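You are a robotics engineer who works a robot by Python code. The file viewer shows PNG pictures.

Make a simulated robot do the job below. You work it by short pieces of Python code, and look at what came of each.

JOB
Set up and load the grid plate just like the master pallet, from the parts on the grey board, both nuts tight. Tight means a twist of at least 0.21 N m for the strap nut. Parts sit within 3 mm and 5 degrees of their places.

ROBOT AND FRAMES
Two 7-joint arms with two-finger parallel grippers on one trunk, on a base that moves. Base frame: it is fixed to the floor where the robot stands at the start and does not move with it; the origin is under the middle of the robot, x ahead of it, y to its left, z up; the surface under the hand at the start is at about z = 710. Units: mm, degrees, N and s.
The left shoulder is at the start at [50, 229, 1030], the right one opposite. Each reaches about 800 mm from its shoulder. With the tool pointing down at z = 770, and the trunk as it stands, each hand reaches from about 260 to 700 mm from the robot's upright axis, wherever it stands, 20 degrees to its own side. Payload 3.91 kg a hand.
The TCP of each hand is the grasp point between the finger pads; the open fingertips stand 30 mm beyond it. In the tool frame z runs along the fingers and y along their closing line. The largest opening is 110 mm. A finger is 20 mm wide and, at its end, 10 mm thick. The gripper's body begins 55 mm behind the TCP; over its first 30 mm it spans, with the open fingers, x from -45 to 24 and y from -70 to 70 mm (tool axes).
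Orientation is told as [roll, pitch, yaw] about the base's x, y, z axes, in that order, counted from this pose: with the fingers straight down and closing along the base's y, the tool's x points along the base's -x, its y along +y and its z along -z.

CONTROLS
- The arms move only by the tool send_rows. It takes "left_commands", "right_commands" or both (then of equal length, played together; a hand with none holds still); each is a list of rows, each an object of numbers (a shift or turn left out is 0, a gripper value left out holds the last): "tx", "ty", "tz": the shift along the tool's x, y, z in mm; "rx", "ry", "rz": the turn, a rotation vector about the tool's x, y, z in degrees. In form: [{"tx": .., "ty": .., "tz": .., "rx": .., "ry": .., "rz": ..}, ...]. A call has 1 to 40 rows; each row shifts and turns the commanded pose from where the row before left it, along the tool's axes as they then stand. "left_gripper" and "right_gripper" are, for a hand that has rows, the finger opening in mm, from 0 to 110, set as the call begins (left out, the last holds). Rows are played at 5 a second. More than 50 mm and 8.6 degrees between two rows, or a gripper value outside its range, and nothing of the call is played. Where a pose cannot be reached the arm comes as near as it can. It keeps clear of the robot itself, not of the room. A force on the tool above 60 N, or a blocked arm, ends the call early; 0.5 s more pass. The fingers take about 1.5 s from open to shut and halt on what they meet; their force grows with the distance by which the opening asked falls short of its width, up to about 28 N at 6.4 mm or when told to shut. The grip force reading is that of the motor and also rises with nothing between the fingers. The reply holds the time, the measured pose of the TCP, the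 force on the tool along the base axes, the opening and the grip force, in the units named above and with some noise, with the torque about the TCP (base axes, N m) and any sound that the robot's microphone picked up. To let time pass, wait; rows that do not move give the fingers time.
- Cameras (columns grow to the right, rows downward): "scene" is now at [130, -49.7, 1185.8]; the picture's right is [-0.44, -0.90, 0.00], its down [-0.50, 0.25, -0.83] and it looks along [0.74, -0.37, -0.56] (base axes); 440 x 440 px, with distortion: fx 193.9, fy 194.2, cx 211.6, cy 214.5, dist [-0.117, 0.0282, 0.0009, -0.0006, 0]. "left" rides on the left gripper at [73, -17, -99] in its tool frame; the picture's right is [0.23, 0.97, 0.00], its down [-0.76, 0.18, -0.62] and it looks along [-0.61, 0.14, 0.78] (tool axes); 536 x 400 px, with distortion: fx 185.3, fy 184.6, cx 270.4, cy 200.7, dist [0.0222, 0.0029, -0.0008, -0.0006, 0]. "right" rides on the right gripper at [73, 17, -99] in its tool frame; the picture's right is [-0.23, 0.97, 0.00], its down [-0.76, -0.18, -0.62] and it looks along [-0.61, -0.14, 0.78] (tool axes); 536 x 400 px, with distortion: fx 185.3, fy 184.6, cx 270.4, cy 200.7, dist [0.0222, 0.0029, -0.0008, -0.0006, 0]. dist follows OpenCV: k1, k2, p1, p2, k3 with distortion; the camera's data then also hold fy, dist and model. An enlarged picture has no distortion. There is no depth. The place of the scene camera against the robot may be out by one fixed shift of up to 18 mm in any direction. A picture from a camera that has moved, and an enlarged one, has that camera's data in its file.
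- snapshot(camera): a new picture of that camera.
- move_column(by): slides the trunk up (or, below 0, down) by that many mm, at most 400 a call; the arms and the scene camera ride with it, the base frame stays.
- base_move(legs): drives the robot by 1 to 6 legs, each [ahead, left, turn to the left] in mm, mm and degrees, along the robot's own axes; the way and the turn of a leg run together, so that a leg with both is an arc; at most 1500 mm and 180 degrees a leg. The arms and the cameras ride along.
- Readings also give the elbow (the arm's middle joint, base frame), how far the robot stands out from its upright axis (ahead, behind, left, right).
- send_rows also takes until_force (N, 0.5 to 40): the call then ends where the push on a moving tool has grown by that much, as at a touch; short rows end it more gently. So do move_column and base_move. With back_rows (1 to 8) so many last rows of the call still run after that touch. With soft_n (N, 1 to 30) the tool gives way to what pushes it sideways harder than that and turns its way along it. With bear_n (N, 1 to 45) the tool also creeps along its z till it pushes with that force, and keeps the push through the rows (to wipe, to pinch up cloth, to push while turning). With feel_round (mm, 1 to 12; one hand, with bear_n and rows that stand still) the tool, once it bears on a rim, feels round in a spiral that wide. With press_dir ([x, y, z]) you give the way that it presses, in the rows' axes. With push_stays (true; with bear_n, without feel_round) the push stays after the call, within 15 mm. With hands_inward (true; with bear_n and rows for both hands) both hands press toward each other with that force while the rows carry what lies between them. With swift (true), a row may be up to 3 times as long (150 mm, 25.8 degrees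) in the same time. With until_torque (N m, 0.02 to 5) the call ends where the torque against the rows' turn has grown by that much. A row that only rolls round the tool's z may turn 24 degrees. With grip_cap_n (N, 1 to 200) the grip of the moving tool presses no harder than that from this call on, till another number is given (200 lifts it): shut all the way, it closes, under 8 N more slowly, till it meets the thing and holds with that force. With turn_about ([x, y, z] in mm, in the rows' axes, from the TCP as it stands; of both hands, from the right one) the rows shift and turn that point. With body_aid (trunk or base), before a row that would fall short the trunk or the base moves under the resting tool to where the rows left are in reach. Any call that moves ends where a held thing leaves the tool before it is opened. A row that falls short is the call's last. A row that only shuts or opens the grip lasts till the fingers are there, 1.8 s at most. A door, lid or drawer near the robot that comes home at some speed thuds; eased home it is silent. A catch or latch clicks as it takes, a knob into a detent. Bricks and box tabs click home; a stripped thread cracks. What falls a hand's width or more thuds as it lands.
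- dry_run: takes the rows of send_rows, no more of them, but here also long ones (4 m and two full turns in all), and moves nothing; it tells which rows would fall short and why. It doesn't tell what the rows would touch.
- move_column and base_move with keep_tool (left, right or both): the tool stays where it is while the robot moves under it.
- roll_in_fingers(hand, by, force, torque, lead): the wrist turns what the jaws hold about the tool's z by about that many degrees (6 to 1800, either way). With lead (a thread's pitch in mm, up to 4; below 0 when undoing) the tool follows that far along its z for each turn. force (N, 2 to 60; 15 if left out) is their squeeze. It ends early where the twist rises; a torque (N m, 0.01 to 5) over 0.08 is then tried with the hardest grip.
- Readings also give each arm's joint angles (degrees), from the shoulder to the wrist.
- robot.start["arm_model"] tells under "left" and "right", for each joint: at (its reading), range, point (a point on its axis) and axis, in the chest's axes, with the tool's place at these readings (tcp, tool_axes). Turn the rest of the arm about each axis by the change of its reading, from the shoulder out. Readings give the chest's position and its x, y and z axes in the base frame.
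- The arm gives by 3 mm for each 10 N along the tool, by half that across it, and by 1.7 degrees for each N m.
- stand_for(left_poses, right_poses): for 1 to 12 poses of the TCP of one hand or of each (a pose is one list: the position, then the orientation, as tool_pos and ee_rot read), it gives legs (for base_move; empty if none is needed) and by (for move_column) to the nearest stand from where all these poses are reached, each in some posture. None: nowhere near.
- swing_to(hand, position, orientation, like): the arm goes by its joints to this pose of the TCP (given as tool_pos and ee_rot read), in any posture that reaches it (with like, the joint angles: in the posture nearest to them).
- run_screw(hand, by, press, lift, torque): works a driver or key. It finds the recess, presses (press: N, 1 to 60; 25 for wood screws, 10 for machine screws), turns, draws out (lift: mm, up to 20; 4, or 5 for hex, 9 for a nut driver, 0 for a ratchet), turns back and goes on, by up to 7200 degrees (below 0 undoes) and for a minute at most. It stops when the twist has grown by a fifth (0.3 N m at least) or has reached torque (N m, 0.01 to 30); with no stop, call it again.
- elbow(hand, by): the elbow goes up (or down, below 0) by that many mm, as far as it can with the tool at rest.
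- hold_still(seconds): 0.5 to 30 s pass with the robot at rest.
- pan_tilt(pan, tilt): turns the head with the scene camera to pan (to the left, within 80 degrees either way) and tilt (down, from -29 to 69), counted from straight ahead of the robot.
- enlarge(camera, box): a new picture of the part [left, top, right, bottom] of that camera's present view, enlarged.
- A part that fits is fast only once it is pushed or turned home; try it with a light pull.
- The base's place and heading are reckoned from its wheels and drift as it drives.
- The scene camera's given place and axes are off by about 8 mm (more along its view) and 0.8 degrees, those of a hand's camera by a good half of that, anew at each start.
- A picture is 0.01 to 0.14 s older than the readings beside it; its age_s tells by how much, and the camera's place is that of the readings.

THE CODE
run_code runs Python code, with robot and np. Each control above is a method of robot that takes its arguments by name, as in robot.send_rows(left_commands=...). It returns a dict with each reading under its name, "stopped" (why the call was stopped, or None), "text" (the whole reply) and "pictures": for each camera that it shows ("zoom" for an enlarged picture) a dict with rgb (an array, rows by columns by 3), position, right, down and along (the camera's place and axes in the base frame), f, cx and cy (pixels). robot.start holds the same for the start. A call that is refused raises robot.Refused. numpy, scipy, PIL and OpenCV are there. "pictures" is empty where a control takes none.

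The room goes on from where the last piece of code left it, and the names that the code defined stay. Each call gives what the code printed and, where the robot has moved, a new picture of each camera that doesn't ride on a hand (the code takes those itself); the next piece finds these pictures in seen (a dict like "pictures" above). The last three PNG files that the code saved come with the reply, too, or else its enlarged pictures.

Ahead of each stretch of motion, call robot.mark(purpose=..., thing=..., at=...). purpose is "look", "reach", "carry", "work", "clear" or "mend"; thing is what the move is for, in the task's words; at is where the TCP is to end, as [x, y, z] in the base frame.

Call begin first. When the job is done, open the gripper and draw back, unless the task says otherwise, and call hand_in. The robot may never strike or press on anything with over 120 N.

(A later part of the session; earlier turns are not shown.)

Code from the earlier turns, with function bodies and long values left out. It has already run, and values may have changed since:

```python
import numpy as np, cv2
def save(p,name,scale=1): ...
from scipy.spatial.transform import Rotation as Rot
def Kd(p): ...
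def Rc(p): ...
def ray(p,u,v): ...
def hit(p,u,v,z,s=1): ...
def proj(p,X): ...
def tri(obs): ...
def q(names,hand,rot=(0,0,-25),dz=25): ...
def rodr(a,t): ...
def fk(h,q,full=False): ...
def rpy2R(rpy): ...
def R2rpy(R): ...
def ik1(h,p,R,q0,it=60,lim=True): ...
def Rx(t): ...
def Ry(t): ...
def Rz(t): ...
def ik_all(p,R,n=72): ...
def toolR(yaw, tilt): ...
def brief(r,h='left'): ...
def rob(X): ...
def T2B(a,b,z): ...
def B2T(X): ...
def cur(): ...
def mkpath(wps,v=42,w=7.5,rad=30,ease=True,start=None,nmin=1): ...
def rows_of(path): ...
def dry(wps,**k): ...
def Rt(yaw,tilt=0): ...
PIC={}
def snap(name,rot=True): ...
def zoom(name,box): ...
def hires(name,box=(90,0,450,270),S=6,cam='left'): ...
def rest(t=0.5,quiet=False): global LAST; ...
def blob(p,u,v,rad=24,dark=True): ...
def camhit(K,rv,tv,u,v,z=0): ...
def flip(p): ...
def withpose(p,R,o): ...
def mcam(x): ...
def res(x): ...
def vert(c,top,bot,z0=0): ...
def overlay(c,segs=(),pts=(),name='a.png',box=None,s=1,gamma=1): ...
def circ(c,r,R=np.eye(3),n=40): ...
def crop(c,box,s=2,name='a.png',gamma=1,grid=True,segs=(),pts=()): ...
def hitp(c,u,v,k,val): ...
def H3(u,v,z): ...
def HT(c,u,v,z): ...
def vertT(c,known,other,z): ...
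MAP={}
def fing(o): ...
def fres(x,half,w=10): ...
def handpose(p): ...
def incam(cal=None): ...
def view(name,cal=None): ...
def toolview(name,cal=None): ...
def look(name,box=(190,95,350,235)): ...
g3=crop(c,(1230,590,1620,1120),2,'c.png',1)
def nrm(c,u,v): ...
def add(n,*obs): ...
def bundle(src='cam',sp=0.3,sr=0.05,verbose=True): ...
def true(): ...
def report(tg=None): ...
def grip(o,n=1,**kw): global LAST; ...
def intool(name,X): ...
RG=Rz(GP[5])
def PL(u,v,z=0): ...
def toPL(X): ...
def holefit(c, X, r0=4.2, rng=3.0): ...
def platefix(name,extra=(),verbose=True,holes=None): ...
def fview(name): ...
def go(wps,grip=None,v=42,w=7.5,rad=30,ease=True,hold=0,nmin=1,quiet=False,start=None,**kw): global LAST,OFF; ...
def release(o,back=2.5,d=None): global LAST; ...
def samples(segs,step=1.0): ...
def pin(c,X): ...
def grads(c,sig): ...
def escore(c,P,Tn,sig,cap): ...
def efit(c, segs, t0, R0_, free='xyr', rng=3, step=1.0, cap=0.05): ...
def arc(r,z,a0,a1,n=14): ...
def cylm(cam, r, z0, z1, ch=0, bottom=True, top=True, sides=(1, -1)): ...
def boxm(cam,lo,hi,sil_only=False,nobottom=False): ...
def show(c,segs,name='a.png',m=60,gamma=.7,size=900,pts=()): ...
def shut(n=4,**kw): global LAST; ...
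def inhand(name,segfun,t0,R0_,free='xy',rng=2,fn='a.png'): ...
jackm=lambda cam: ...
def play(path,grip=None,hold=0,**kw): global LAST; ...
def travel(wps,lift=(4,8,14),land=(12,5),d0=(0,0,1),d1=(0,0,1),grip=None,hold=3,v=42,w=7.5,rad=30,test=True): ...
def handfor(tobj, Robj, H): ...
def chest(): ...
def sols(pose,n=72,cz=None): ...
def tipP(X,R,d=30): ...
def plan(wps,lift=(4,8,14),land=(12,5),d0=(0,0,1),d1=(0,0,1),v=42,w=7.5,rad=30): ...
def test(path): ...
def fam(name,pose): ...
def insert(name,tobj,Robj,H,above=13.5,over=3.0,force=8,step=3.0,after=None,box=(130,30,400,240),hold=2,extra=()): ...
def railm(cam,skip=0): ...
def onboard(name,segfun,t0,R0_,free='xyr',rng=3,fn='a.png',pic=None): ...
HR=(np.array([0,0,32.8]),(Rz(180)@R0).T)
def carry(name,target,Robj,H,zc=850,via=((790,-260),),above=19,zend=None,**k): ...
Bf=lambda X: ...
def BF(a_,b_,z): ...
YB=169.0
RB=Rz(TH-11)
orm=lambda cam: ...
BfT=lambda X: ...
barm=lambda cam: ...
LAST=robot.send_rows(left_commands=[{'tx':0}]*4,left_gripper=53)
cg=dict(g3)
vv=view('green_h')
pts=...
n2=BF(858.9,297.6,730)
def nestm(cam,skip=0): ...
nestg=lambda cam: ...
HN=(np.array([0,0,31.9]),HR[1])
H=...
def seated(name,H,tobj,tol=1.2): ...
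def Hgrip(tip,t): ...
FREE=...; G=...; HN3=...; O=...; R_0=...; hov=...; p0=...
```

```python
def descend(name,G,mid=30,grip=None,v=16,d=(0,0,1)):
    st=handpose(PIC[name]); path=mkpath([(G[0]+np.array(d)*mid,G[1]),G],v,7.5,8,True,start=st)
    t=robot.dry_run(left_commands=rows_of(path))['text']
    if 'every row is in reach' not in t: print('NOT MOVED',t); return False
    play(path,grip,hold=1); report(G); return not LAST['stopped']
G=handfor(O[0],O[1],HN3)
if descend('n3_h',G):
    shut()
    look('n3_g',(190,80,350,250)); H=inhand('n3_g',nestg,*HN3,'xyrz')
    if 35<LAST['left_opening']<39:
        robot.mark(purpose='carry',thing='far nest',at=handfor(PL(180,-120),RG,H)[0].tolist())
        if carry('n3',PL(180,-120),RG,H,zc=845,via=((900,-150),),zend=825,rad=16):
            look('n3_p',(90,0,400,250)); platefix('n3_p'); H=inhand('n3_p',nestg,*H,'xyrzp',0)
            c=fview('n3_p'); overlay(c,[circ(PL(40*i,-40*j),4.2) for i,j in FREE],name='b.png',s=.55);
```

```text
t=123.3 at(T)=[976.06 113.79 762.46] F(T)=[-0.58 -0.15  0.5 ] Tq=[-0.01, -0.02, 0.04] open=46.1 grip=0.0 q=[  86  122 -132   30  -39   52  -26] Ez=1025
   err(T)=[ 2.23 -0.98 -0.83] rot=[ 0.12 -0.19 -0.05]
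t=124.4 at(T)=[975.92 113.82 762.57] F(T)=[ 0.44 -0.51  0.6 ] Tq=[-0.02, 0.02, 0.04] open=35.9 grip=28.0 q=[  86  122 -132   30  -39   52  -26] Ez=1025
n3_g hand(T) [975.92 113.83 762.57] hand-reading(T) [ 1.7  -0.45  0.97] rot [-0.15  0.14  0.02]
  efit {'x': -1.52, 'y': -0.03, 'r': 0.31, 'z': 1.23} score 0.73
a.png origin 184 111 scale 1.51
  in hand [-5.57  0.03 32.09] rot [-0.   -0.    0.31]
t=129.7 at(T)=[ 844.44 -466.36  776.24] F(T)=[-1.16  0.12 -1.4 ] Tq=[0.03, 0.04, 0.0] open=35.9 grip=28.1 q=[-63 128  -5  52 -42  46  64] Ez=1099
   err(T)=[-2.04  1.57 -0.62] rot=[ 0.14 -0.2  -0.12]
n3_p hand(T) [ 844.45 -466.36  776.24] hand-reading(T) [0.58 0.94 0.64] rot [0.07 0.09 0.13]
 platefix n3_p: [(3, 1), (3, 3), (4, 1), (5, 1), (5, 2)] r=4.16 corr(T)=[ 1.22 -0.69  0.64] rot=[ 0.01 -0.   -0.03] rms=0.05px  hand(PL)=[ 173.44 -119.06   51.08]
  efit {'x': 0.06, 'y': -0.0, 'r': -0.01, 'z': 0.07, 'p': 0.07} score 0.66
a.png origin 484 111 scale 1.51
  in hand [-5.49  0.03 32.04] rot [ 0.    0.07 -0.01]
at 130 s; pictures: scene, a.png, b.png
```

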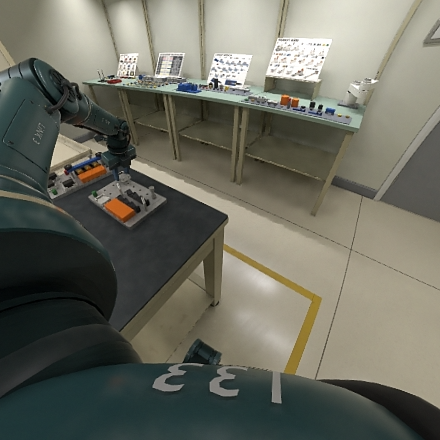

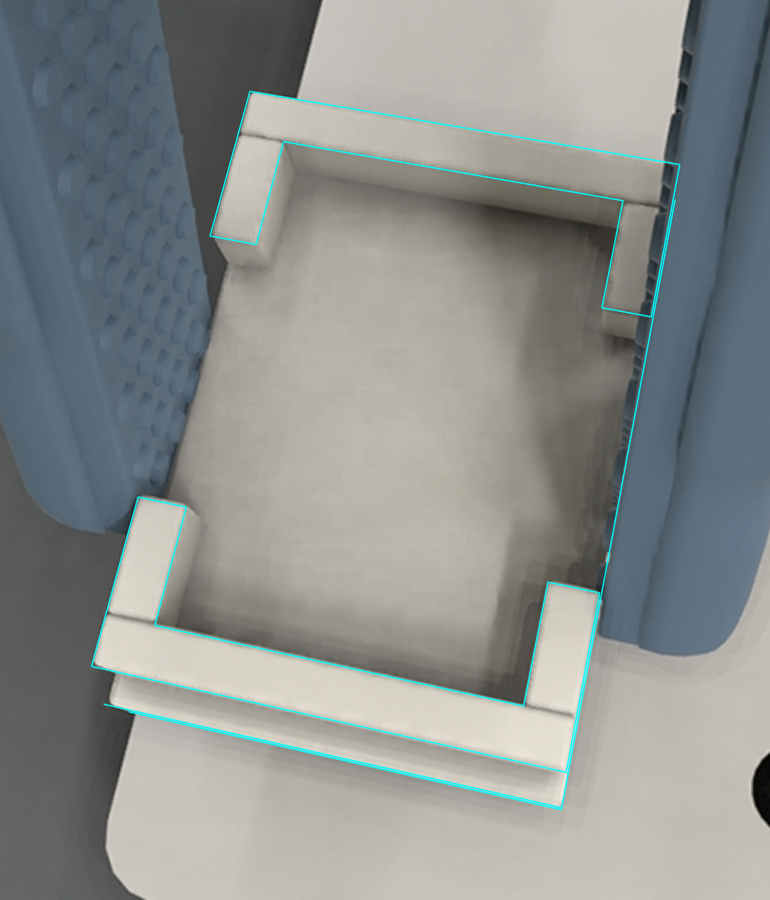

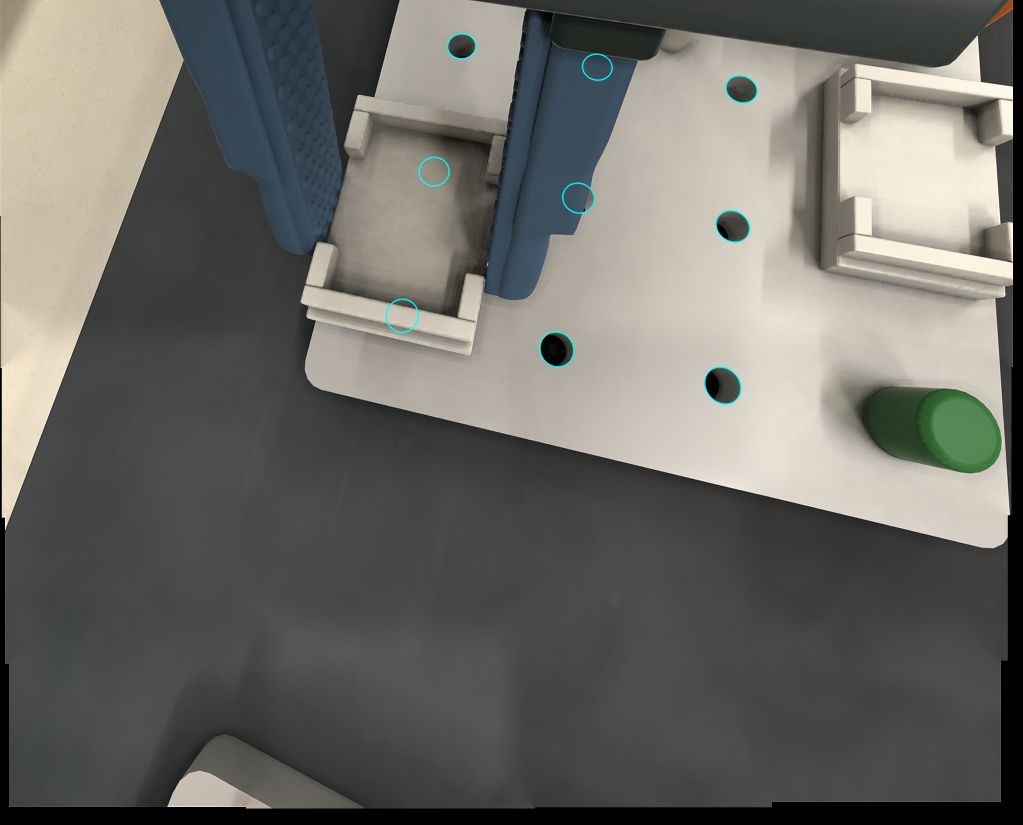

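```python
def insert(name,tobj,Robj,H,above=13.5,over=3.0,force=13,step=3.0,after=None,box=(130,30,400,240),hold=2,extra=()):
    st=PIC[name]['fix']; ph,Rh=handfor(tobj,Robj,H); up=np.array([0,0,1.])
    path=[st,(ph+up*above,Rh),(ph+up*(above-1),Rh)]
    n=int(np.ceil((above-1+over)/step))
    for z_ in np.linspace(above-1,-over,n+1)[1:]: path.append((ph+up*z_,Rh))
    t=robot.dry_run(left_commands=rows_of(path))['text']
    if 'every row is in reach' not in t: print('NOT MOVED',t); return False
    play(path,hold=hold,until_force=force); report()
    if after:
        look(after,box); p,R=platefix(after); o=p+R@H[0]
        print('  object at',toPL(o),'wanted',toPL(tobj),'rot err',B2T(np.degrees(Rot.from_matrix(R@H[1]@Robj.T).as_rotvec())))
    return True
if insert('n3_p',PL(180,-120),RG,H,after='n3_p2',box=(90,0,400,250)):
    c=fview('n3_p2'); t,R,S=efit(c,nestg(RG.T@(c['position']-PL(180,-120))),PL(180,-120),RG,'xyzrp',1); show(c,S); print(toPL(t))
```

```text
t=131.9 at(T)=[ 846.64 -466.02  758.56] F(T)=[ 0.24 -0.15 -0.8 ] Tq=[-0.01, 0.06, 0.01] open=35.9 grip=28.6 q=[-67 126   2  50 -47  46  66] Ez=1084
n3_p2 hand(T) [ 846.64 -466.02  758.56] hand-reading(T) [0.76 1.91 1.06] rot [-0.07  0.15  0.07]
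 platefix n3_p2: [(3, 1), (4, 1), (4, 2), (5, 1), (5, 2)] r=4.15 corr(T)=[ 0.05 -1.27  1.19] rot=[ 0.02 -0.03  0.02] rms=0.11px  hand(PL)=[ 174.47 -119.3    33.95]
  object at [ 180.33 -119.69    1.97] wanted [ 180. -120.    0.] rot err [-0.65 -0.04  0.29]
  efit {'x': 0.3, 'y': 0.42, 'z': 1.96, 'r': 0.23, 'p': -0.04} score 0.67
a.png origin 484 112 scale 1.51
[ 180.3  -119.58    1.96]
at 132 s; pictures: scene, a.png
```

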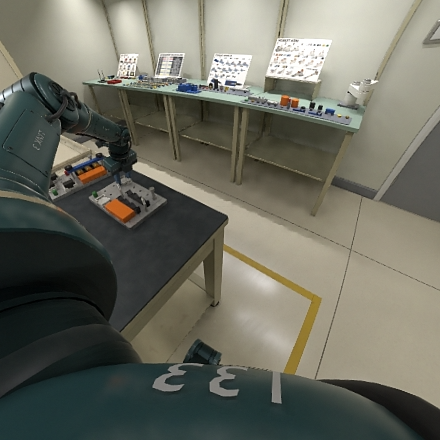

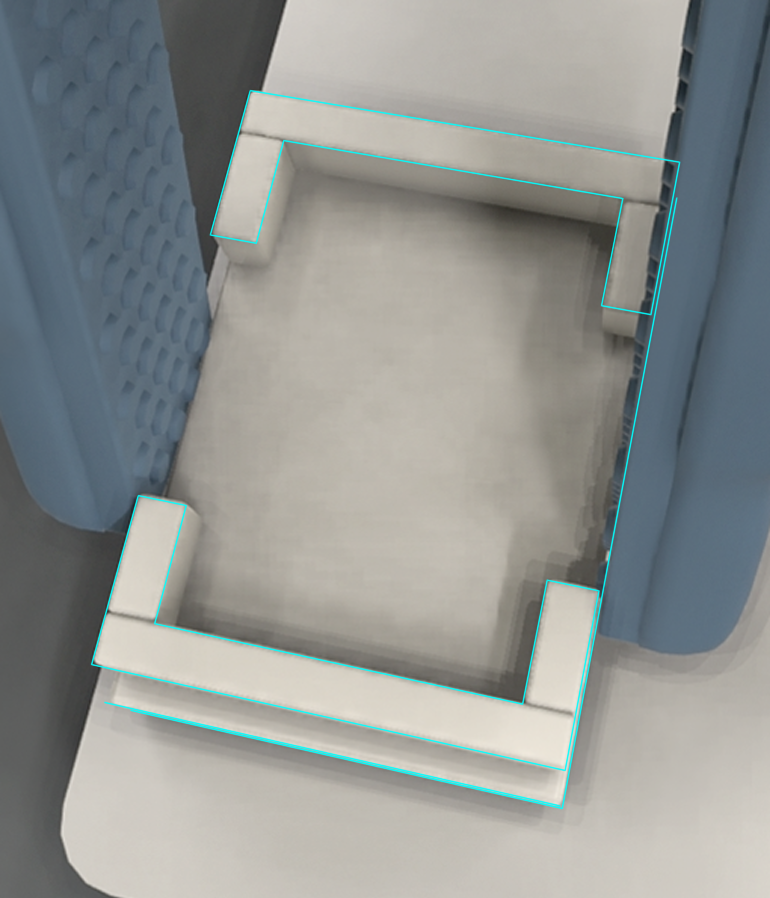

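```python
robot.mark(purpose='clear',thing='far nest',at=PL(174,-120,100).tolist())
release(46,4.5)
look('n3_p3',(90,0,400,250)); platefix('n3_p3')
c=fview('n3_p3'); t,R,S=efit(c,nestm(RG.T@(c['position']-PL(180,-120))),PL(180,-120),RG,'xyzrp',1); show(c,S); print(toPL(t))
```

```text
t=132.6 at(T)=[ 847.62 -466.91  762.4 ] F(T)=[-0.75 -0.29  0.  ] Tq=[-0.01, 0.0, 0.01] open=46.1 grip=0.0 q=[-66 126   2  50 -48  46  66] Ez=1090
n3_p3 hand(T) [ 847.61 -466.91  762.4 ] hand-reading(T) [1.37 0.41 0.4 ] rot [-0.05  0.02  0.18]
 platefix n3_p3: [(3, 1), (4, 1), (5, 1), (5, 2)] r=4.14 corr(T)=[-0.9  -0.51  1.62] rot=[ 0.02  0.04 -0.04] rms=0.07px  hand(PL)=[ 174.49 -119.43   38.22]
  efit {'x': 0.42, 'y': 0.43, 'z': 0.59, 'r': 0.12, 'p': -0.14} score 0.7
a.png origin 498 130 scale 1.55
[ 180.42 -119.57    0.59]
at 133 s; pictures: scene, a.png
```

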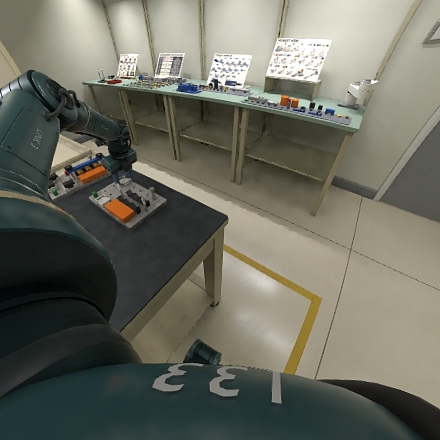

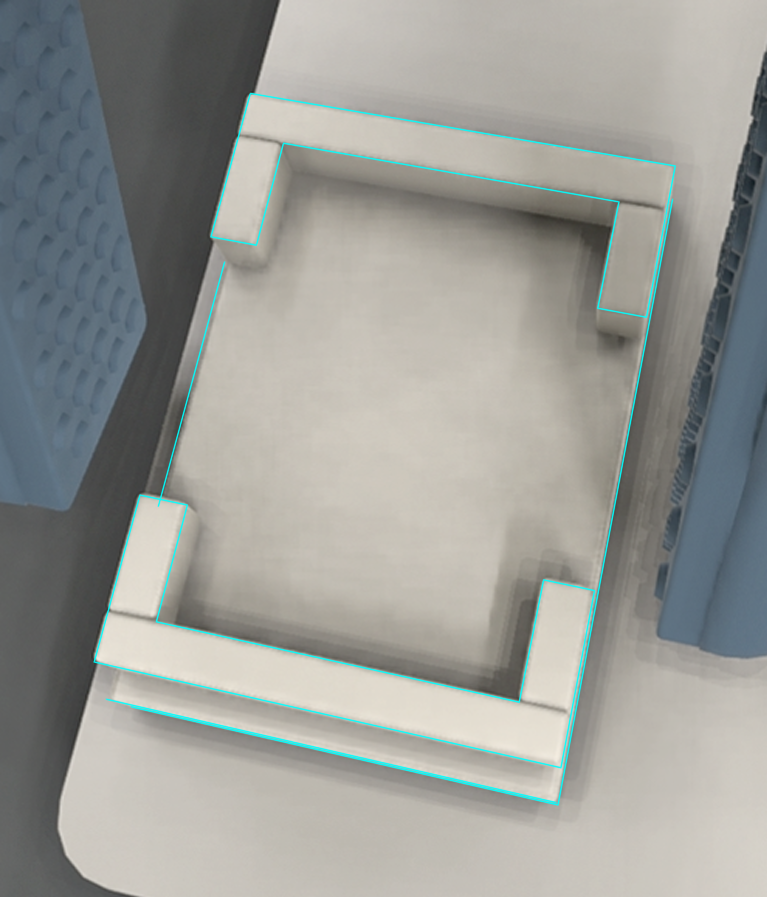

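```python
FREE-={(4,3),(5,3)}
def famU(name,pose,czs=(1030,970,930)):
    c_,A=chest(); s=f'{name:10s}'
    for cz in czs:
        o,D=ik_all(A.T@(pose[0]-np.r_[c_[:2],cz]),A.T@pose[1],120)
        oo=[x for x in o if x[1][2]<30 and x[1][1]>97 and x[1][0]<90 and x[2][2]>10 and abs(x[1][4])<(125 if x[1][5]>0 else 90)]
        if oo:
            m,q_,E=max(oo,key=lambda x:x[0]); s+=f' | {cz} D={D:.0f} m={m:.0f} {np.round(q_).astype(int)}'
        else: s+=f' | {cz} D={D:.0f} none'
    print(s)
n1=BF(722.4,229.3,730); RN2=RG@Rz(-90)
for t in (15,22):
    HN1=Hgrip((2.5,0,2.2+10*np.sin(np.radians(t))),t); G=handfor(n1,RB,HN1)
    famU(f'n1 {t}',G); famU('n1 up',(G[0]+[0,0,75],G[1])); Pn=handfor(PL(200,-60),RN2,HN1); famU('N2',Pn); famU('N2 up',(Pn[0]+[0,0,70],Pn[1]))
famU('yellow',(T2B(934,-57,764),Rt(YB,0))); famU('yel pl',(PL(40,-120,34),Rt(180,0)))
famU('red',tipP(T2B(1020,-74,738),Rt(YB,-25))); famU('red pl',tipP(PL(120,-120,8),Rt(180,-25)))
for n in ('bar1','bar2','bar3'):
    for z_ in (750,830): famU(n,tipP(T2B(*MAP[n][:2],z_),Rt(YB,-45)))
for u_ in (4,40,76):
    for z_ in (24,80): famU(f'bar{u_} 270',tipP(PL(u_,-64,z_),Rt(270,45))); famU(f'bar{u_} 90',tipP(PL(u_,-64,z_),Rt(90,-45)))
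famU('nutA',(PL(-28,-60,95),Rt(180,0))); famU('nutB',(PL(108,-60,95),Rt(180,0)))
```

```text
n1 15      | 1030 D=399 m=33 [ -30  114 -112  106  -86  -54   75] | 970 D=391 m=27 [ -35  120 -116  108   89   63 -100] | 930 D=391 m=25 [ -40  122 -119  108   87   70  -97]
n1 up      | 1030 D=390 m=27 [ -39  120 -116  108   89   67  -99] | 970 D=394 m=23 [ -42  123 -124  107   84   75  -95] | 930 D=401 m=18 [ -45  124 -129  106   83   84  -92]
N2         | 1030 D=581 m=7 [-59 110  -1  44 -17  54 -59] | 970 D=575 m=27 [-39 106   0  47 -40  62 -49] | 930 D=575 m=36 [-30 106  -1  47 -47  67 -46]
N2 up      | 1030 D=575 m=30 [-36 105   1  47 -44  63 -48] | 970 D=576 m=40 [-26 106   2  46 -53  72 -44] | 930 D=581 m=38 [-23 109   2  44 -51  77 -45]
n1 22      | 1030 D=382 m=34 [ -31  113 -112  110  -74  -59   65] | 970 D=372 m=28 [ -36  119 -117  112  -80  -66   71] | 930 D=371 m=26 [ -40  121 -120  113  -84  -72   75]
n1 up      | 1030 D=371 m=27 [ -35  120 -119  113  -83  -67   72] | 970 D=374 m=22 [ -41  123 -125  112  -88  -76   78] | 930 D=381 m=18 [ -47  123 -129  110  -89  -86   82]
N2         | 1030 D=571 m=19 [-47 102   1  49 -28  49 -58] | 970 D=565 m=49 [-16  98  -9  53 -51  59 -47] | 930 D=564 m=48 [ -4  99 -13  53 -58  66 -44]
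N2 up      | 1030 D=564 m=49 [-11  98 -10  53 -55  61 -46] | 970 D=565 m=46 [ -3 101 -12  53 -57  69 -43] | 930 D=569 m=42 [ -4 104  -8  51 -56  73 -43]
yellow     | 1030 D=581 m=43 [-19 104 -90  44  22  62 -23] | 970 D=576 m=37 [-27 110 -94  47  34  68 -28] | 930 D=576 m=34 [-30 113 -99  46  41  74 -30]
yel pl     | 1030 D=521 m=14 [-52 127  -1  71 -38  51  68] | 970 D=515 m=25 [-41 122   3  73 -51  62  74] | 930 D=515 m=29 [-37 116  12  73 -61  72  78]
red        | 1030 D=578 m=44 [-16 103 -90  45  35  36 -33] | 970 D=571 m=37 [-29 110 -92  49  51  45 -38] | 930 D=571 m=34 [-32 113 -97  50  57  50 -39]
red pl     | 1030 D=515 m=12 [-54 126   1  73 -75  45  95] | 970 D=507 m=24 [-42 123   2  75 -80  56  93] | 930 D=506 m=29 [-37 117  10  76 -87  67  91]
bar1       | 1030 D=388 m=31 [ -35  104 -110  109  -47  -76   52] | 970 D=373 m=29 [ -34  111 -118  112  -54  -79   58] | 930 D=368 m=27 [ -39  114 -120  113  -57  -83   63]
bar1       | 1030 D=370 m=28 [ -37  113 -119  113  -56  -81   61] | 970 D=368 m=23 [ -42  116 -124  114  -60  -87   69] | 930 D=372 m=18 [ -44  117 -129  113  -63  -92   74]
bar2       | 1030 D=430 m=35 [ -27  107 -112   98  -51  -64   58] | 970 D=416 m=31 [ -31  113 -116  102  -56  -68   65] | 930 D=412 m=28 [ -33  117 -119  103  -60  -71   70]
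bar2       | 1030 D=414 m=31 [ -35  114 -116  102  -57  -70   68] | 970 D=412 m=26 [ -39  118 -121  103  -62  -76   76] | 930 D=415 m=22 [ -44  119 -125  102  -63  -82   82]
bar3       | 1030 D=495 m=38 [ -26  109 -100   79  -59  -41   70] | 970 D=483 m=31 [ -31  116 -103   83  -65  -46   79] | 930 D=480 m=28 [ -35  119 -106   84  -67  -50   86]
bar3       | 1030 D=481 m=30 [ -35  117 -103   84  -65  -49   83] | 970 D=479 m=25 [ -38  122 -109   84  -70  -55   92] | 930 D=482 m=23 [ -41  124 -114   83  -72  -61   98]
bar4 270   | 1030 D=377 m=36 [ 61 111 -95 111  89 -11  -1] | 970 D=362 m=27 [ 30 120 -68 115 -41   6 141] | 930 D=357 m=22 [ 30 125 -63 116 -37  11 141]
bar4 90    | 1030 D=377 m=36 [ 55 111 -91 111 -90   9  -1] | 970 D=362 m=31 [ 66 116 -88 115 -84  23  -6] | 930 D=357 m=29 [ 82 118 -90 116 -86  37  -5]
bar4 270   | 1030 D=363 m=30 [ 83 117 -99 115  90 -30  -5] | 970 D=356 m=20 [ 31 127 -62 116 -40  13 145] | 930 D=358 m=17 [ 34 130 -58 116 -42  20 150]
bar4 90    | 1030 D=363 m=31 [ 66 116 -89 115 -85  22  -6] | 970 D=356 m=28 [ 81 119 -87 116 -84  39  -5] | 930 D=358 m=28 [ 85 119 -81 116 -83  48  -4]
bar40 270  | 1030 D=408 m=37 [ 43 110 -83 104 -33   8 125] | 970 D=394 m=30 [ 40 117 -74 107 -42  14 138] | 930 D=389 m=26 [ 42 121 -69 108 -47  20 145]
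bar40 90   | 1030 D=408 m=37 [ 57 110 -92 104 -56  12 -36] | 970 D=394 m=32 [ 67 115 -89 107 -70  25 -21] | 930 D=389 m=30 [ 81 117 -90 108 -77  38 -16]
bar40 270  | 1030 D=395 m=30 [ 40 117 -74 107 -41  14 137] | 970 D=389 m=25 [ 42 122 -68 109 -47  22 147] | 930 D=390 m=22 [ 43 125 -62 108 -48  28 150]
bar40 90   | 1030 D=395 m=32 [ 67 115 -90 107 -70  24 -22] | 970 D=389 m=30 [ 81 117 -86 109 -77  40 -15] | 930 D=390 m=30 [ 84 117 -81 108 -77  48 -13]
bar76 270  | 1030 D=440 m=39 [ 51 108 -88  96 -30  15 119] | 970 D=426 m=33 [ 56 114 -82  99 -49  24 139] | 930 D=422 m=30 [ 50 117 -74 100 -47  27 141]
bar76 90   | 1030 D=440 m=39 [ 51 108 -88  96 -30  15 -61] | 970 D=426 m=34 [ 67 113 -89  99 -58  27 -35] | 930 D=422 m=32 [ 81 115 -89 100 -69  39 -26]
bar76 270  | 1030 D=427 m=34 [ 56 113 -83  99 -48  23 138] | 970 D=422 m=29 [ 50 118 -71 100 -47  29 142] | 930 D=423 m=26 [ 49 121 -65 100 -48  35 146]
bar76 90   | 1030 D=427 m=34 [ 67 113 -90  99 -58  27 -35] | 970 D=422 m=32 [ 85 115 -89 100 -72  44 -24] | 930 D=423 m=31 [ 81 116 -80 100 -71  49 -22]
nutA       | 1030 D=425 m=42 [-10 103  -5  99 -79  73  97] | 970 D=426 m=37 [ -3 109  -7  99 -72  78  96] | 930 D=432 m=34 [ -1 113  -6  98 -67  81  94]
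nutB       | 1030 D=526 m=38 [-28 108   0  69 -63  70  68] | 970 D=527 m=37 [-19 110  -2  68 -64  78  68] | 930 D=531 m=33 [-16 114  -4  67 -60  81  66]
at 133 s; pictures: none, as the robot has not moved
```

```python
HN1=Hgrip((2.5,0,5.9),20); G=handfor(n1,RB,HN1); hov=(G[0]+[0,0,50],G[1]); p0,R_0=true()
way=[(np.r_[p0[:2],835],R_0),(T2B(800,-200,825),Rt(174,-20)),(T2B(735,0,820),hov[1]),hov]
Pn=handfor(PL(200,-60,69),RN2,HN1)
r1=test(plan(way,land=(3,),rad=20))
r2=test(plan(way+[G,(G[0]+[0,0,45],G[1]),(T2B(740,-20,815),G[1]),(T2B(830,-220,825),Rt(130,-20)),Pn],land=(),lift=(10,),v=50,w=8.5,rad=5))
if r1['every row is in reach']:
    robot.mark(purpose='reach',thing='last nest',at=G[0].tolist())
    if travel(way,land=(3,),grip=46,rad=20):
        look('n1_h',(110,0,420,260)); O=onboard('n1_h',nestm,n1,RB); save(view('n1_h'),'b.png',.6)
```

```text
21 left hand would fall short: row 16 (row 16: joint 2 at its end (1 is at the shoulder); short by 6.0 mm and 0.0 degrees; another posture of the arm reaches the last pose; with body_aid the robot looks for a place from which the rows are in reach)
29 left hand would fall short: row 12 (row 12: joint 2 at its end (1 is at the shoulder); short by 8.0 mm and 0.0 degrees; another posture of the arm reaches the last pose; with body_aid the robot looks for a place from which the rows are in reach)
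Traceback (most recent call last):
  File "code73", line 7, in <module>
    if r1['every row is in reach']:
       ~~^^^^^^^^^^^^^^^^^^^^^^^^^
KeyError: 'every row is in reach'
at 133 s; pictures: scene
```

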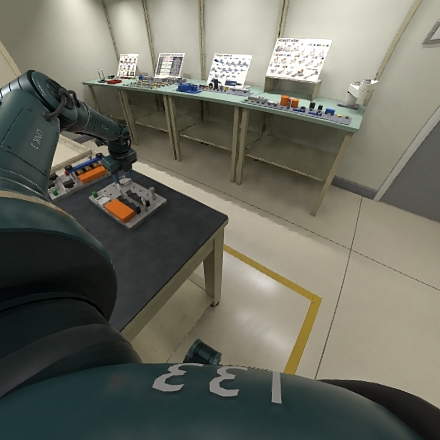

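```python
def test(path):
    rows=rows_of(path); r=robot.dry_run(left_commands=rows); print(len(rows),r['text'][:230]); return 'every row is in reach' in r['text']
hov=(G[0]+[0,0,35],G[1])
way=[(np.r_[p0[:2],835],R_0),(T2B(820,-300,825),Rt(177,-20)),(T2B(750,-60,803),hov[1]),(hov[0]+[0,0,3],hov[1]),hov]
r1=test(plan(way,land=(),rad=20))
r2=test(plan(way+[G,(G[0]+[0,0,35],G[1]),(T2B(750,-20,803),G[1]),(T2B(830,-220,820),Rt(130,-20)),Pn],land=(),lift=(10,),v=50,w=8.5,rad=5))
if r1:
    robot.mark(purpose='reach',thing='last nest',at=G[0].tolist())
    if travel(way,land=(),grip=46,rad=20):
        look('n1_h',(110,0,420,260)); O=onboard('n1_h',nestm,n1,RB); save(view('n1_h'),'b.png',.6)
```

```text
20 every row is in reach
28 every row is in reach
t=138.3 at(T)=[746.66  89.33 803.33] F(T)=[ 0.61 -0.36  0.  ] Tq=[0.02, 0.0, -0.02] open=46.1 grip=0.2 q=[  30  147 -128  111   33   13  -75] Ez=1242
   err(T)=[1.4  0.6  4.24] rot=[ 0.36  0.14 -0.02]
n1_h hand(T) [746.67  89.32 803.34] hand-reading(T) [2.47 2.2  1.04] rot [-0.   -0.1  -0.02]
  efit {'x': 0.89, 'y': 1.71, 'r': -0.1} score 0.77
a.png origin 678 288 scale 1.81
  at(T) [754.08  88.76 730.  ] yaw -11.1
at 138 s; pictures: scene, a.png, b.png
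```

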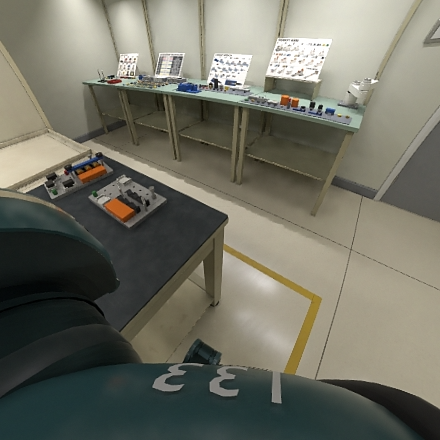

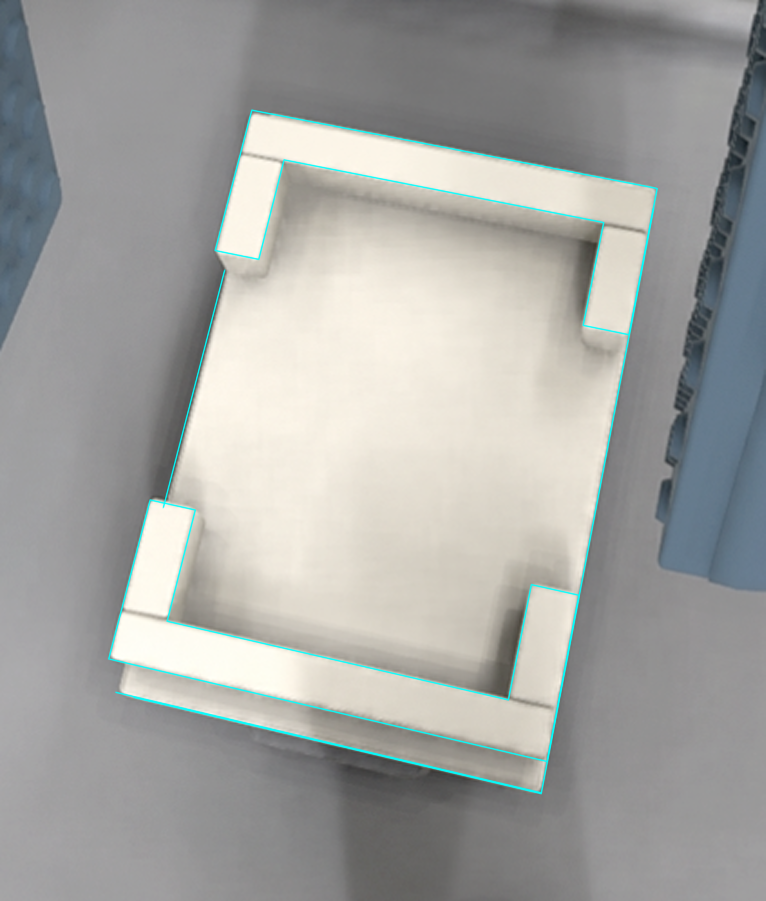

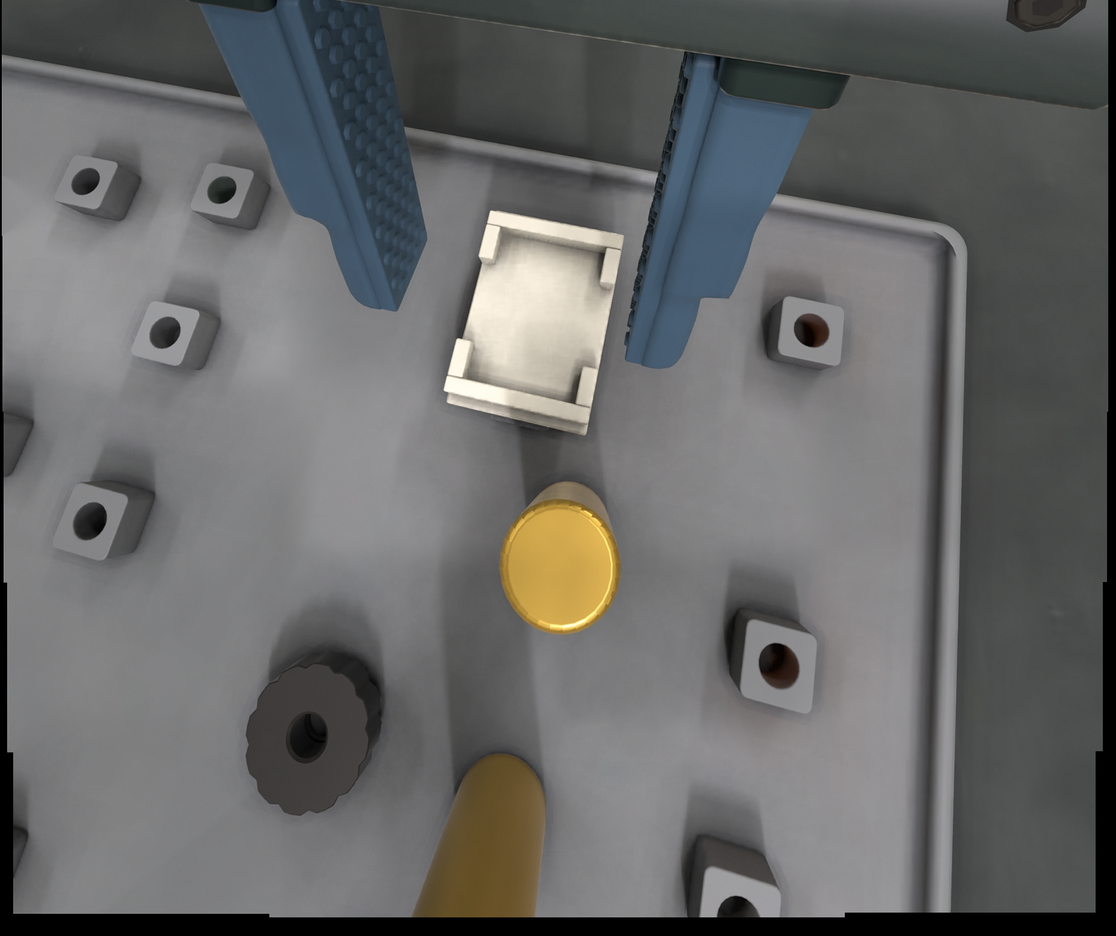

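```python
G=handfor(O[0],O[1],HN1)
if descend('n1_h',(G[0]+[0,0,2],G[1]),mid=24):
    look('n1_0',(190,80,350,250)); t0=HN1[0]+HN1[1]@np.array([0,0,-2.]); H=inhand('n1_0',nestg,t0,HN1[1],'xyrz',3)
    print('needed shift (object axes)',HN1[1].T@(H[0]-HN1[0]))
```

```text
t=139.4 at(T)=[745.15  89.39 766.75] F(T)=[ 0.66 -0.14 -0.3 ] Tq=[-0.01, 0.03, -0.01] open=46.1 grip=0.1 q=[  39  145 -131  109   32    8  -77] Ez=1215
   err(T)=[-1.31 -0.86  0.66] rot=[ 0.01 -0.07  0.19]
n1_0 hand(T) [745.15  89.4  766.76] hand-reading(T) [0.91 0.82 1.56] rot [ 0.03  0.02 -0.01]
  efit {'x': 0.52, 'y': 0.26, 'r': -0.17, 'z': -0.78} score 0.76
a.png origin 190 143 scale 1.54
  in hand [-4.83 -0.26 37.48] rot [ 0.   -0.   -0.17]
needed shift (object axes) [ 0.52  0.26 -2.78]
at 139 s; pictures: scene, a.png
```

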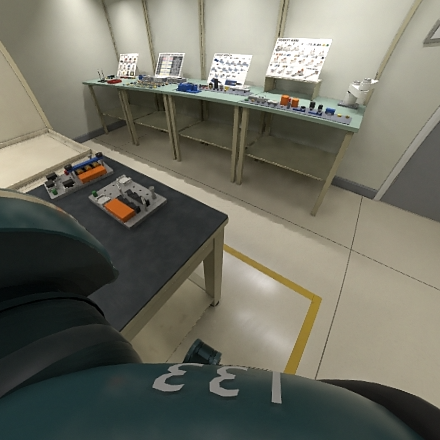

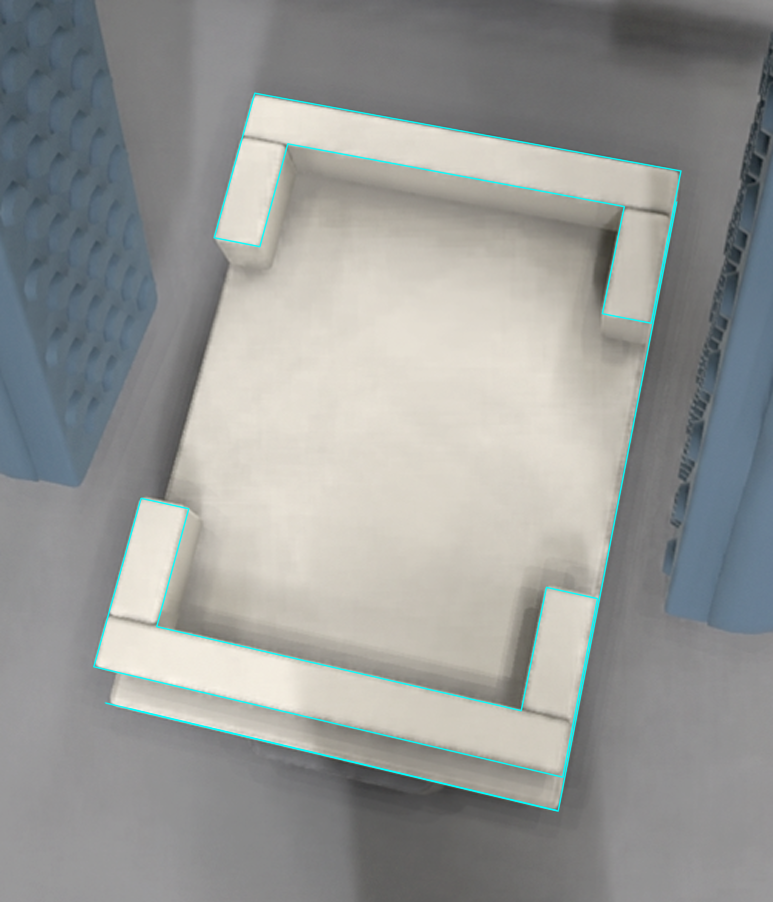

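```python
def nudge(t,n=1):
    global LAST
    LAST=robot.send_rows(left_commands=[dict(tx=float(t[0]),ty=float(t[1]),tz=float(t[2]))]+[{'tx':0}]*n)
nudge(H[0]-HN1[0],0); shut()
look('n1_g',(190,80,350,250)); H=inhand('n1_g',nestg,*HN1,'xyrz')
if 35<LAST['left_opening']<39:
    Pn=handfor(PL(200,-60,69),RN2,H); p0,R_0=true()
    robot.mark(purpose='carry',thing='last nest',at=handfor(PL(200,-60),RN2,H)[0].tolist())
    if travel([(p0+[0,0,36],R_0),(T2B(750,-20,805),R_0),(T2B(830,-220,822),Rt(130,-20)),Pn],lift=(4,8,10),land=(),rad=14,hold=0):
        LAST=robot.move_column(by=-50); rest(0.5,True); report(handfor(PL(200,-60,19),RN2,H)); print(LAST['chest position'])
        look('n1_p',(90,0,420,250)); platefix('n1_p'); H=inhand('n1_p',nestg,*H,'xyrzp',0)
        c=fview('n1_p'); overlay(c,[circ(PL(40*i,-40*j),4.2) for i,j in FREE],name='b.png',s=.55);
```

```text
t=141.2 at(T)=[746.63  90.31 764.24] F(T)=[-0.05 -0.22 -0.7 ] Tq=[-0.01, -0.05, 0.0] open=36.0 grip=28.7 q=[  40  144 -131  109   32    7  -77] Ez=1210
n1_g hand(T) [746.62  90.31 764.23] hand-reading(T) [2.24 1.08 1.83] rot [-0.02  0.03 -0.05]
  efit {'x': 0.4, 'y': 0.02, 'r': 0.43, 'z': 1.0} score 0.74
a.png origin 182 131 scale 1.51
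  in hand [-3.65 -0.02 33.88] rot [0.   0.   0.43]
t=145.4 at(T)=[ 870.09 -401.29  826.97] F(T)=[ 0.78  0.19 -0.4 ] Tq=[0.0, 0.01, 0.0] open=36.0 grip=28.0 q=[-42 122 -34  53  13  53 -74] Ez=1133
   err(T)=[-2.07 -1.5  -0.92] rot=[-0.18 -0.08 -0.35]
t=147.1 at(T)=[ 870.4  -400.31  776.76] F(T)=[-0.58 -0.97 -0.3 ] Tq=[-0.02, 0.02, -0.01] open=36.0 grip=28.2 q=[-43 122 -36  53  16  53 -75] Ez=1085
   err(T)=[-1.75 -0.51 -1.13] rot=[-0.18 -0.11 -0.35]
[113.9, -78.2, 981.1]
n1_p hand(T) [ 870.41 -400.31  776.76] hand-reading(T) [1.8  0.88 0.56] rot [ 0.02 -0.02 -0.03]
 platefix n1_p: [(3, 1), (3, 2), (3, 3), (4, 2)] r=4.16 corr(T)=[ 0.03 -0.34  0.94] rot=[0.01 0.01 0.07] rms=0.08px  hand(PL)=[198.32 -52.7   51.9 ]
  efit {'x': 0.17, 'y': -0.09, 'r': 0.02, 'z': 0.08, 'p': -0.4} score 0.59
a.png origin 600 132 scale 1.51
  in hand [-3.46  0.07 33.87] rot [ 0.   -0.4   0.02]
at 147 s; pictures: scene, a.png, b.png
```

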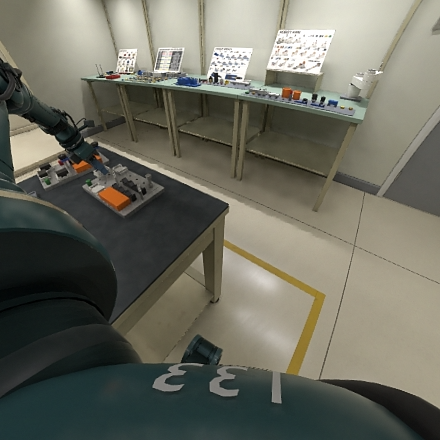

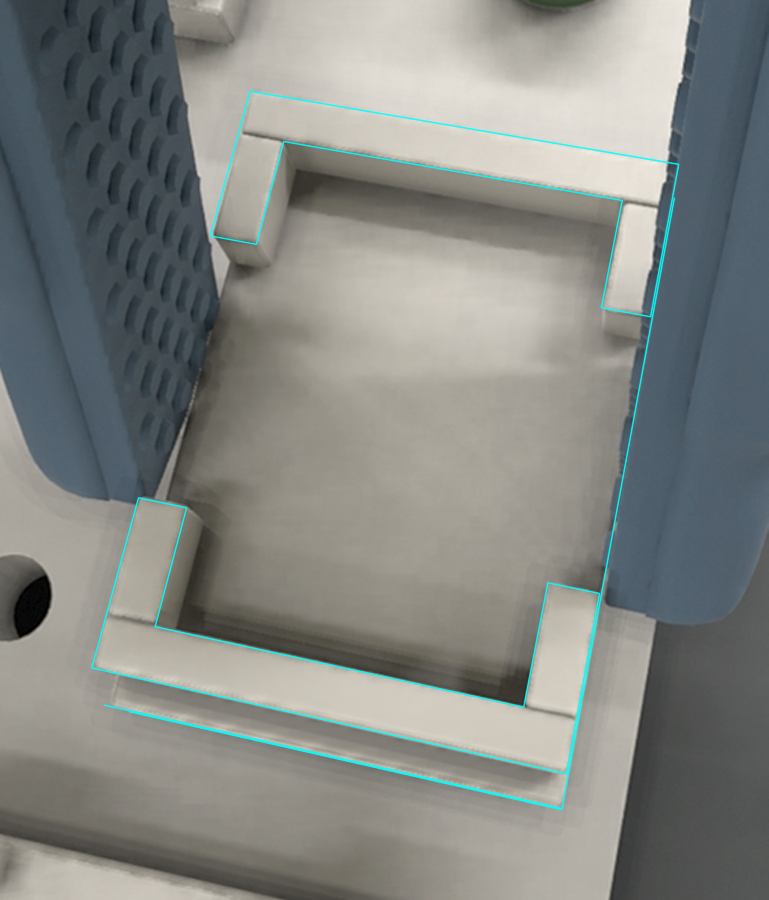

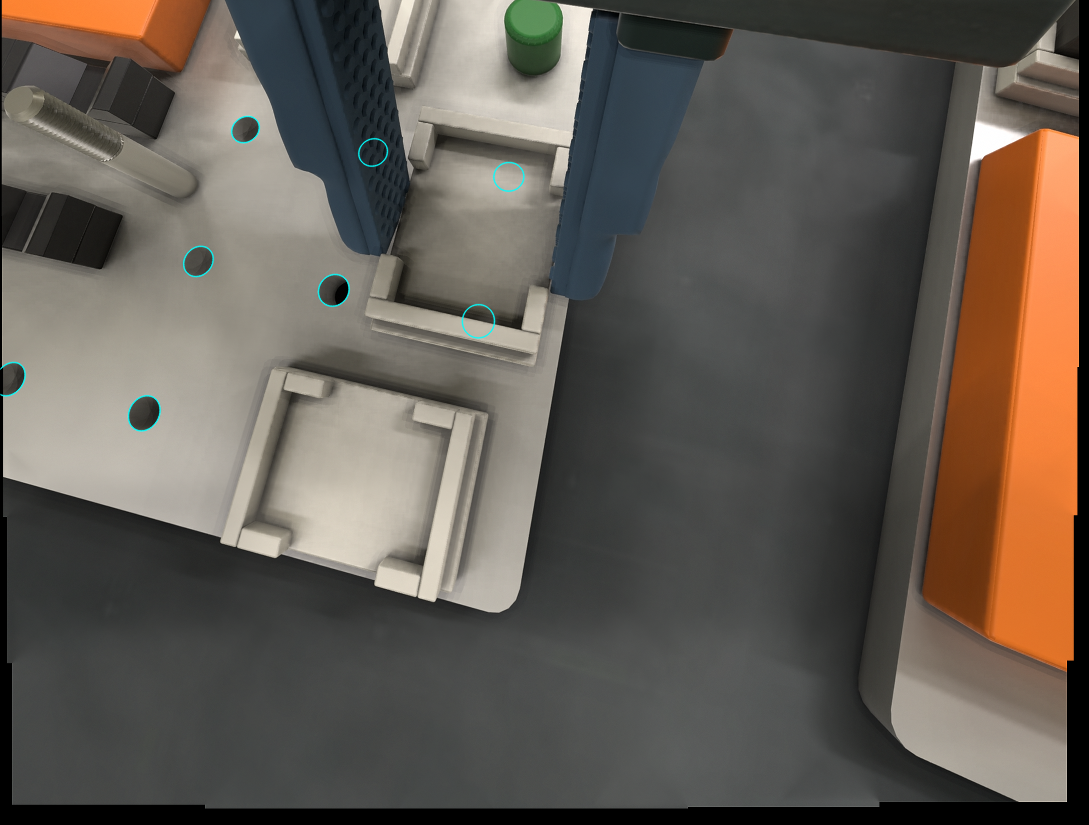

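```python
ms=look('master2',(0,0,190,260)); save(ms,'b.png',.7)
if insert('n1_p',PL(200,-60),RN2,H,after='n1_p2',box=(190,0,440,250)):
    c=fview('n1_p2'); t,R,S=efit(c,nestg(RN2.T@(c['position']-PL(200,-60))),PL(200,-60),RN2,'xyzrp',1); show(c,S); print(toPL(t))
```

```text
master2 hand(T) [ 870.41 -400.31  776.76] hand-reading(T) [1.8  0.88 0.56] rot [ 0.02 -0.02 -0.03]
t=149.3 at(T)=[ 871.26 -400.09  759.13] F(T)=[-0.    1.65  5.8 ] Tq=[-0.11, 0.0, -0.04] open=36.0 grip=27.8 q=[-47 121 -32  51  16  52 -74] Ez=1068
n1_p2 hand(T) [ 871.27 -400.09  759.13] hand-reading(T) [ 0.72  1.43 -0.77] rot [ 0.05  0.01 -0.07]
 platefix n1_p2: [(3, 1), (3, 2), (3, 3), (4, 2)] r=4.18 corr(T)=[ 1.09 -0.07  0.35] rot=[0.   0.01 0.04] rms=0.06px  hand(PL)=[200.23 -52.21  33.68]
  object at [200.06 -60.46   0.65] wanted [200. -60.   0.] rot err [-0.25  0.12  0.2 ]
  efit {'x': 0.45, 'y': 0.1, 'z': 0.58, 'r': 0.18, 'p': -0.41} score 0.65
a.png origin 721 132 scale 1.51
[200.1  -60.45   0.58]
at 149 s; pictures: scene, b.png, a.png
```

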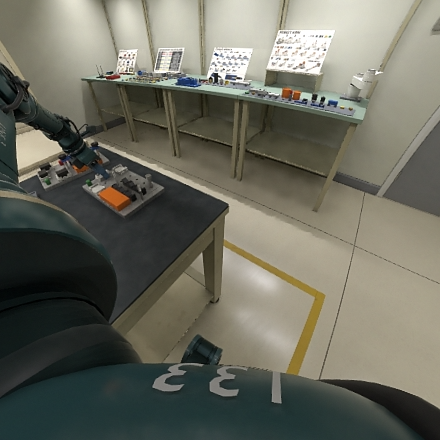

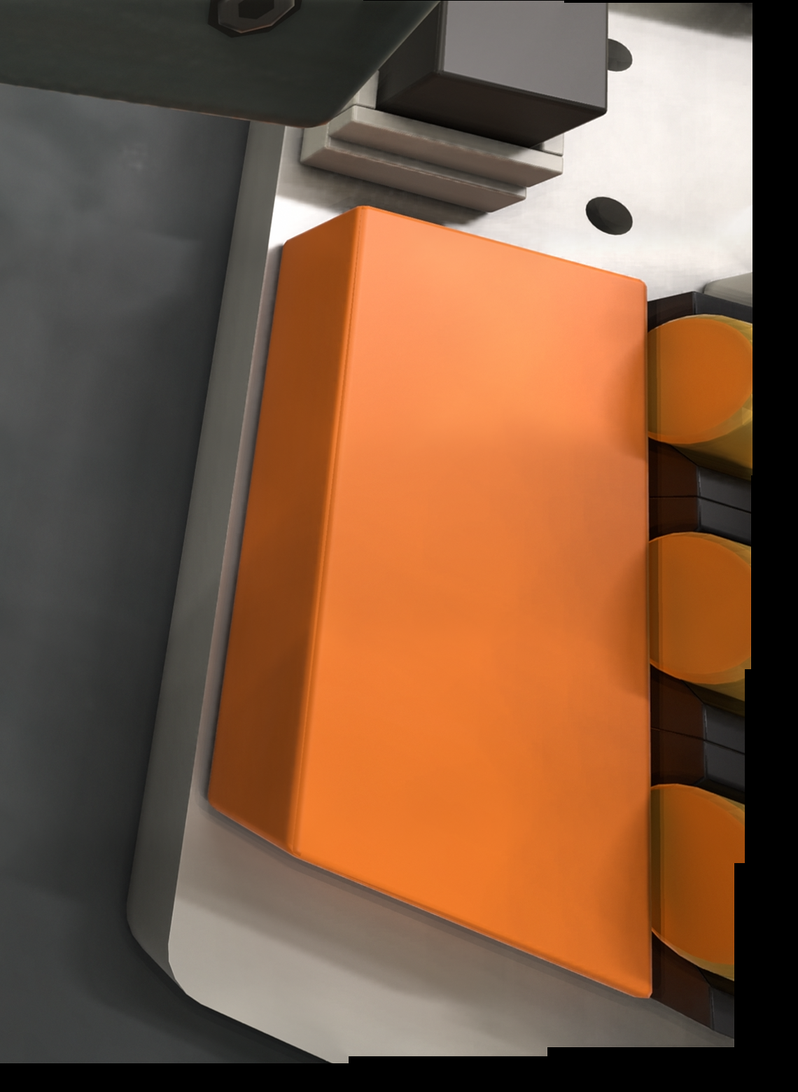

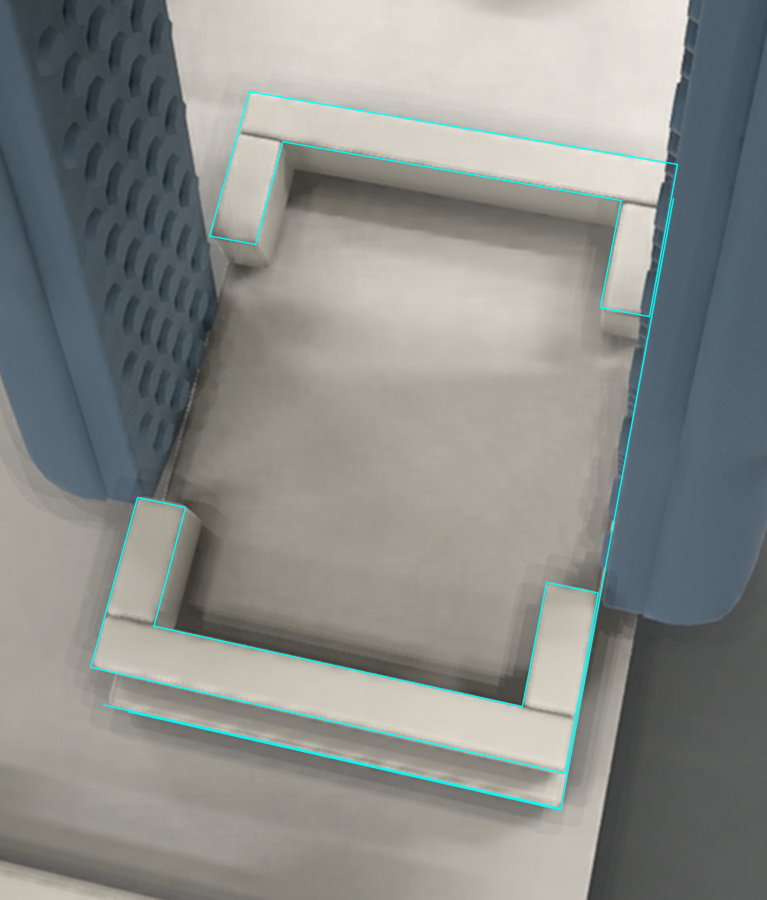

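```python
FREE-={(5,1),(5,2)}
robot.mark(purpose='clear',thing='last nest',at=PL(200,-52,90).tolist())
release(46,3)
pinm=lambda cam: cylm(cam,8,0,20,1.5)+[circ([0,0,20],6.3)]
ye=T2B(*MAP['yellow'][:2],730); hov=(ye+[0,0,80],Rt(YB,0)); p0,R_0=true()
robot.mark(purpose='reach',thing='yellow pin',at=(ye+[0,0,34]).tolist())
if travel([(np.r_[p0[:2],815],R_0),(T2B(900,-220,820),Rt(135,-8)),(np.r_[hov[0][:2],818],hov[1]),hov],land=(),grip=28,rad=20):
    look('ye_h',(150,0,400,240)); O=onboard('ye_h',pinm,ye,RB,'xy'); save(view('ye_h'),'b.png',.6)
```

```text
t=150.0 at(T)=[ 871.48 -400.35  758.56] F(T)=[-0.22 -0.36  0.1 ] Tq=[-0.03, -0.01, -0.01] open=46.5 grip=0.0 q=[-47 121 -33  51  15  52 -74] Ez=1071
t=154.1 at(T)=[934.82 -56.08 808.39] F(T)=[-0.24  0.56 -0.5 ] Tq=[0.0, 0.01, -0.03] open=36.1 grip=27.9 q=[-20 113 -99  47  30  71 -26] Ez=1077
   err(T)=[ 0.64  0.5  -1.61] rot=[-0.6  -0.11  0.11]
ye_h hand(T) [934.81 -56.07 808.38] hand-reading(T) [1.18 1.   0.98] rot [-0.12 -0.08  0.01]
  efit {'x': 3.46, 'y': 3.0} score 0.28
a.png origin 651 389 scale 3.35
  at(T) [938.15 -54.29 730.  ] yaw -11.0
at 154 s; pictures: scene, a.png, b.png
```

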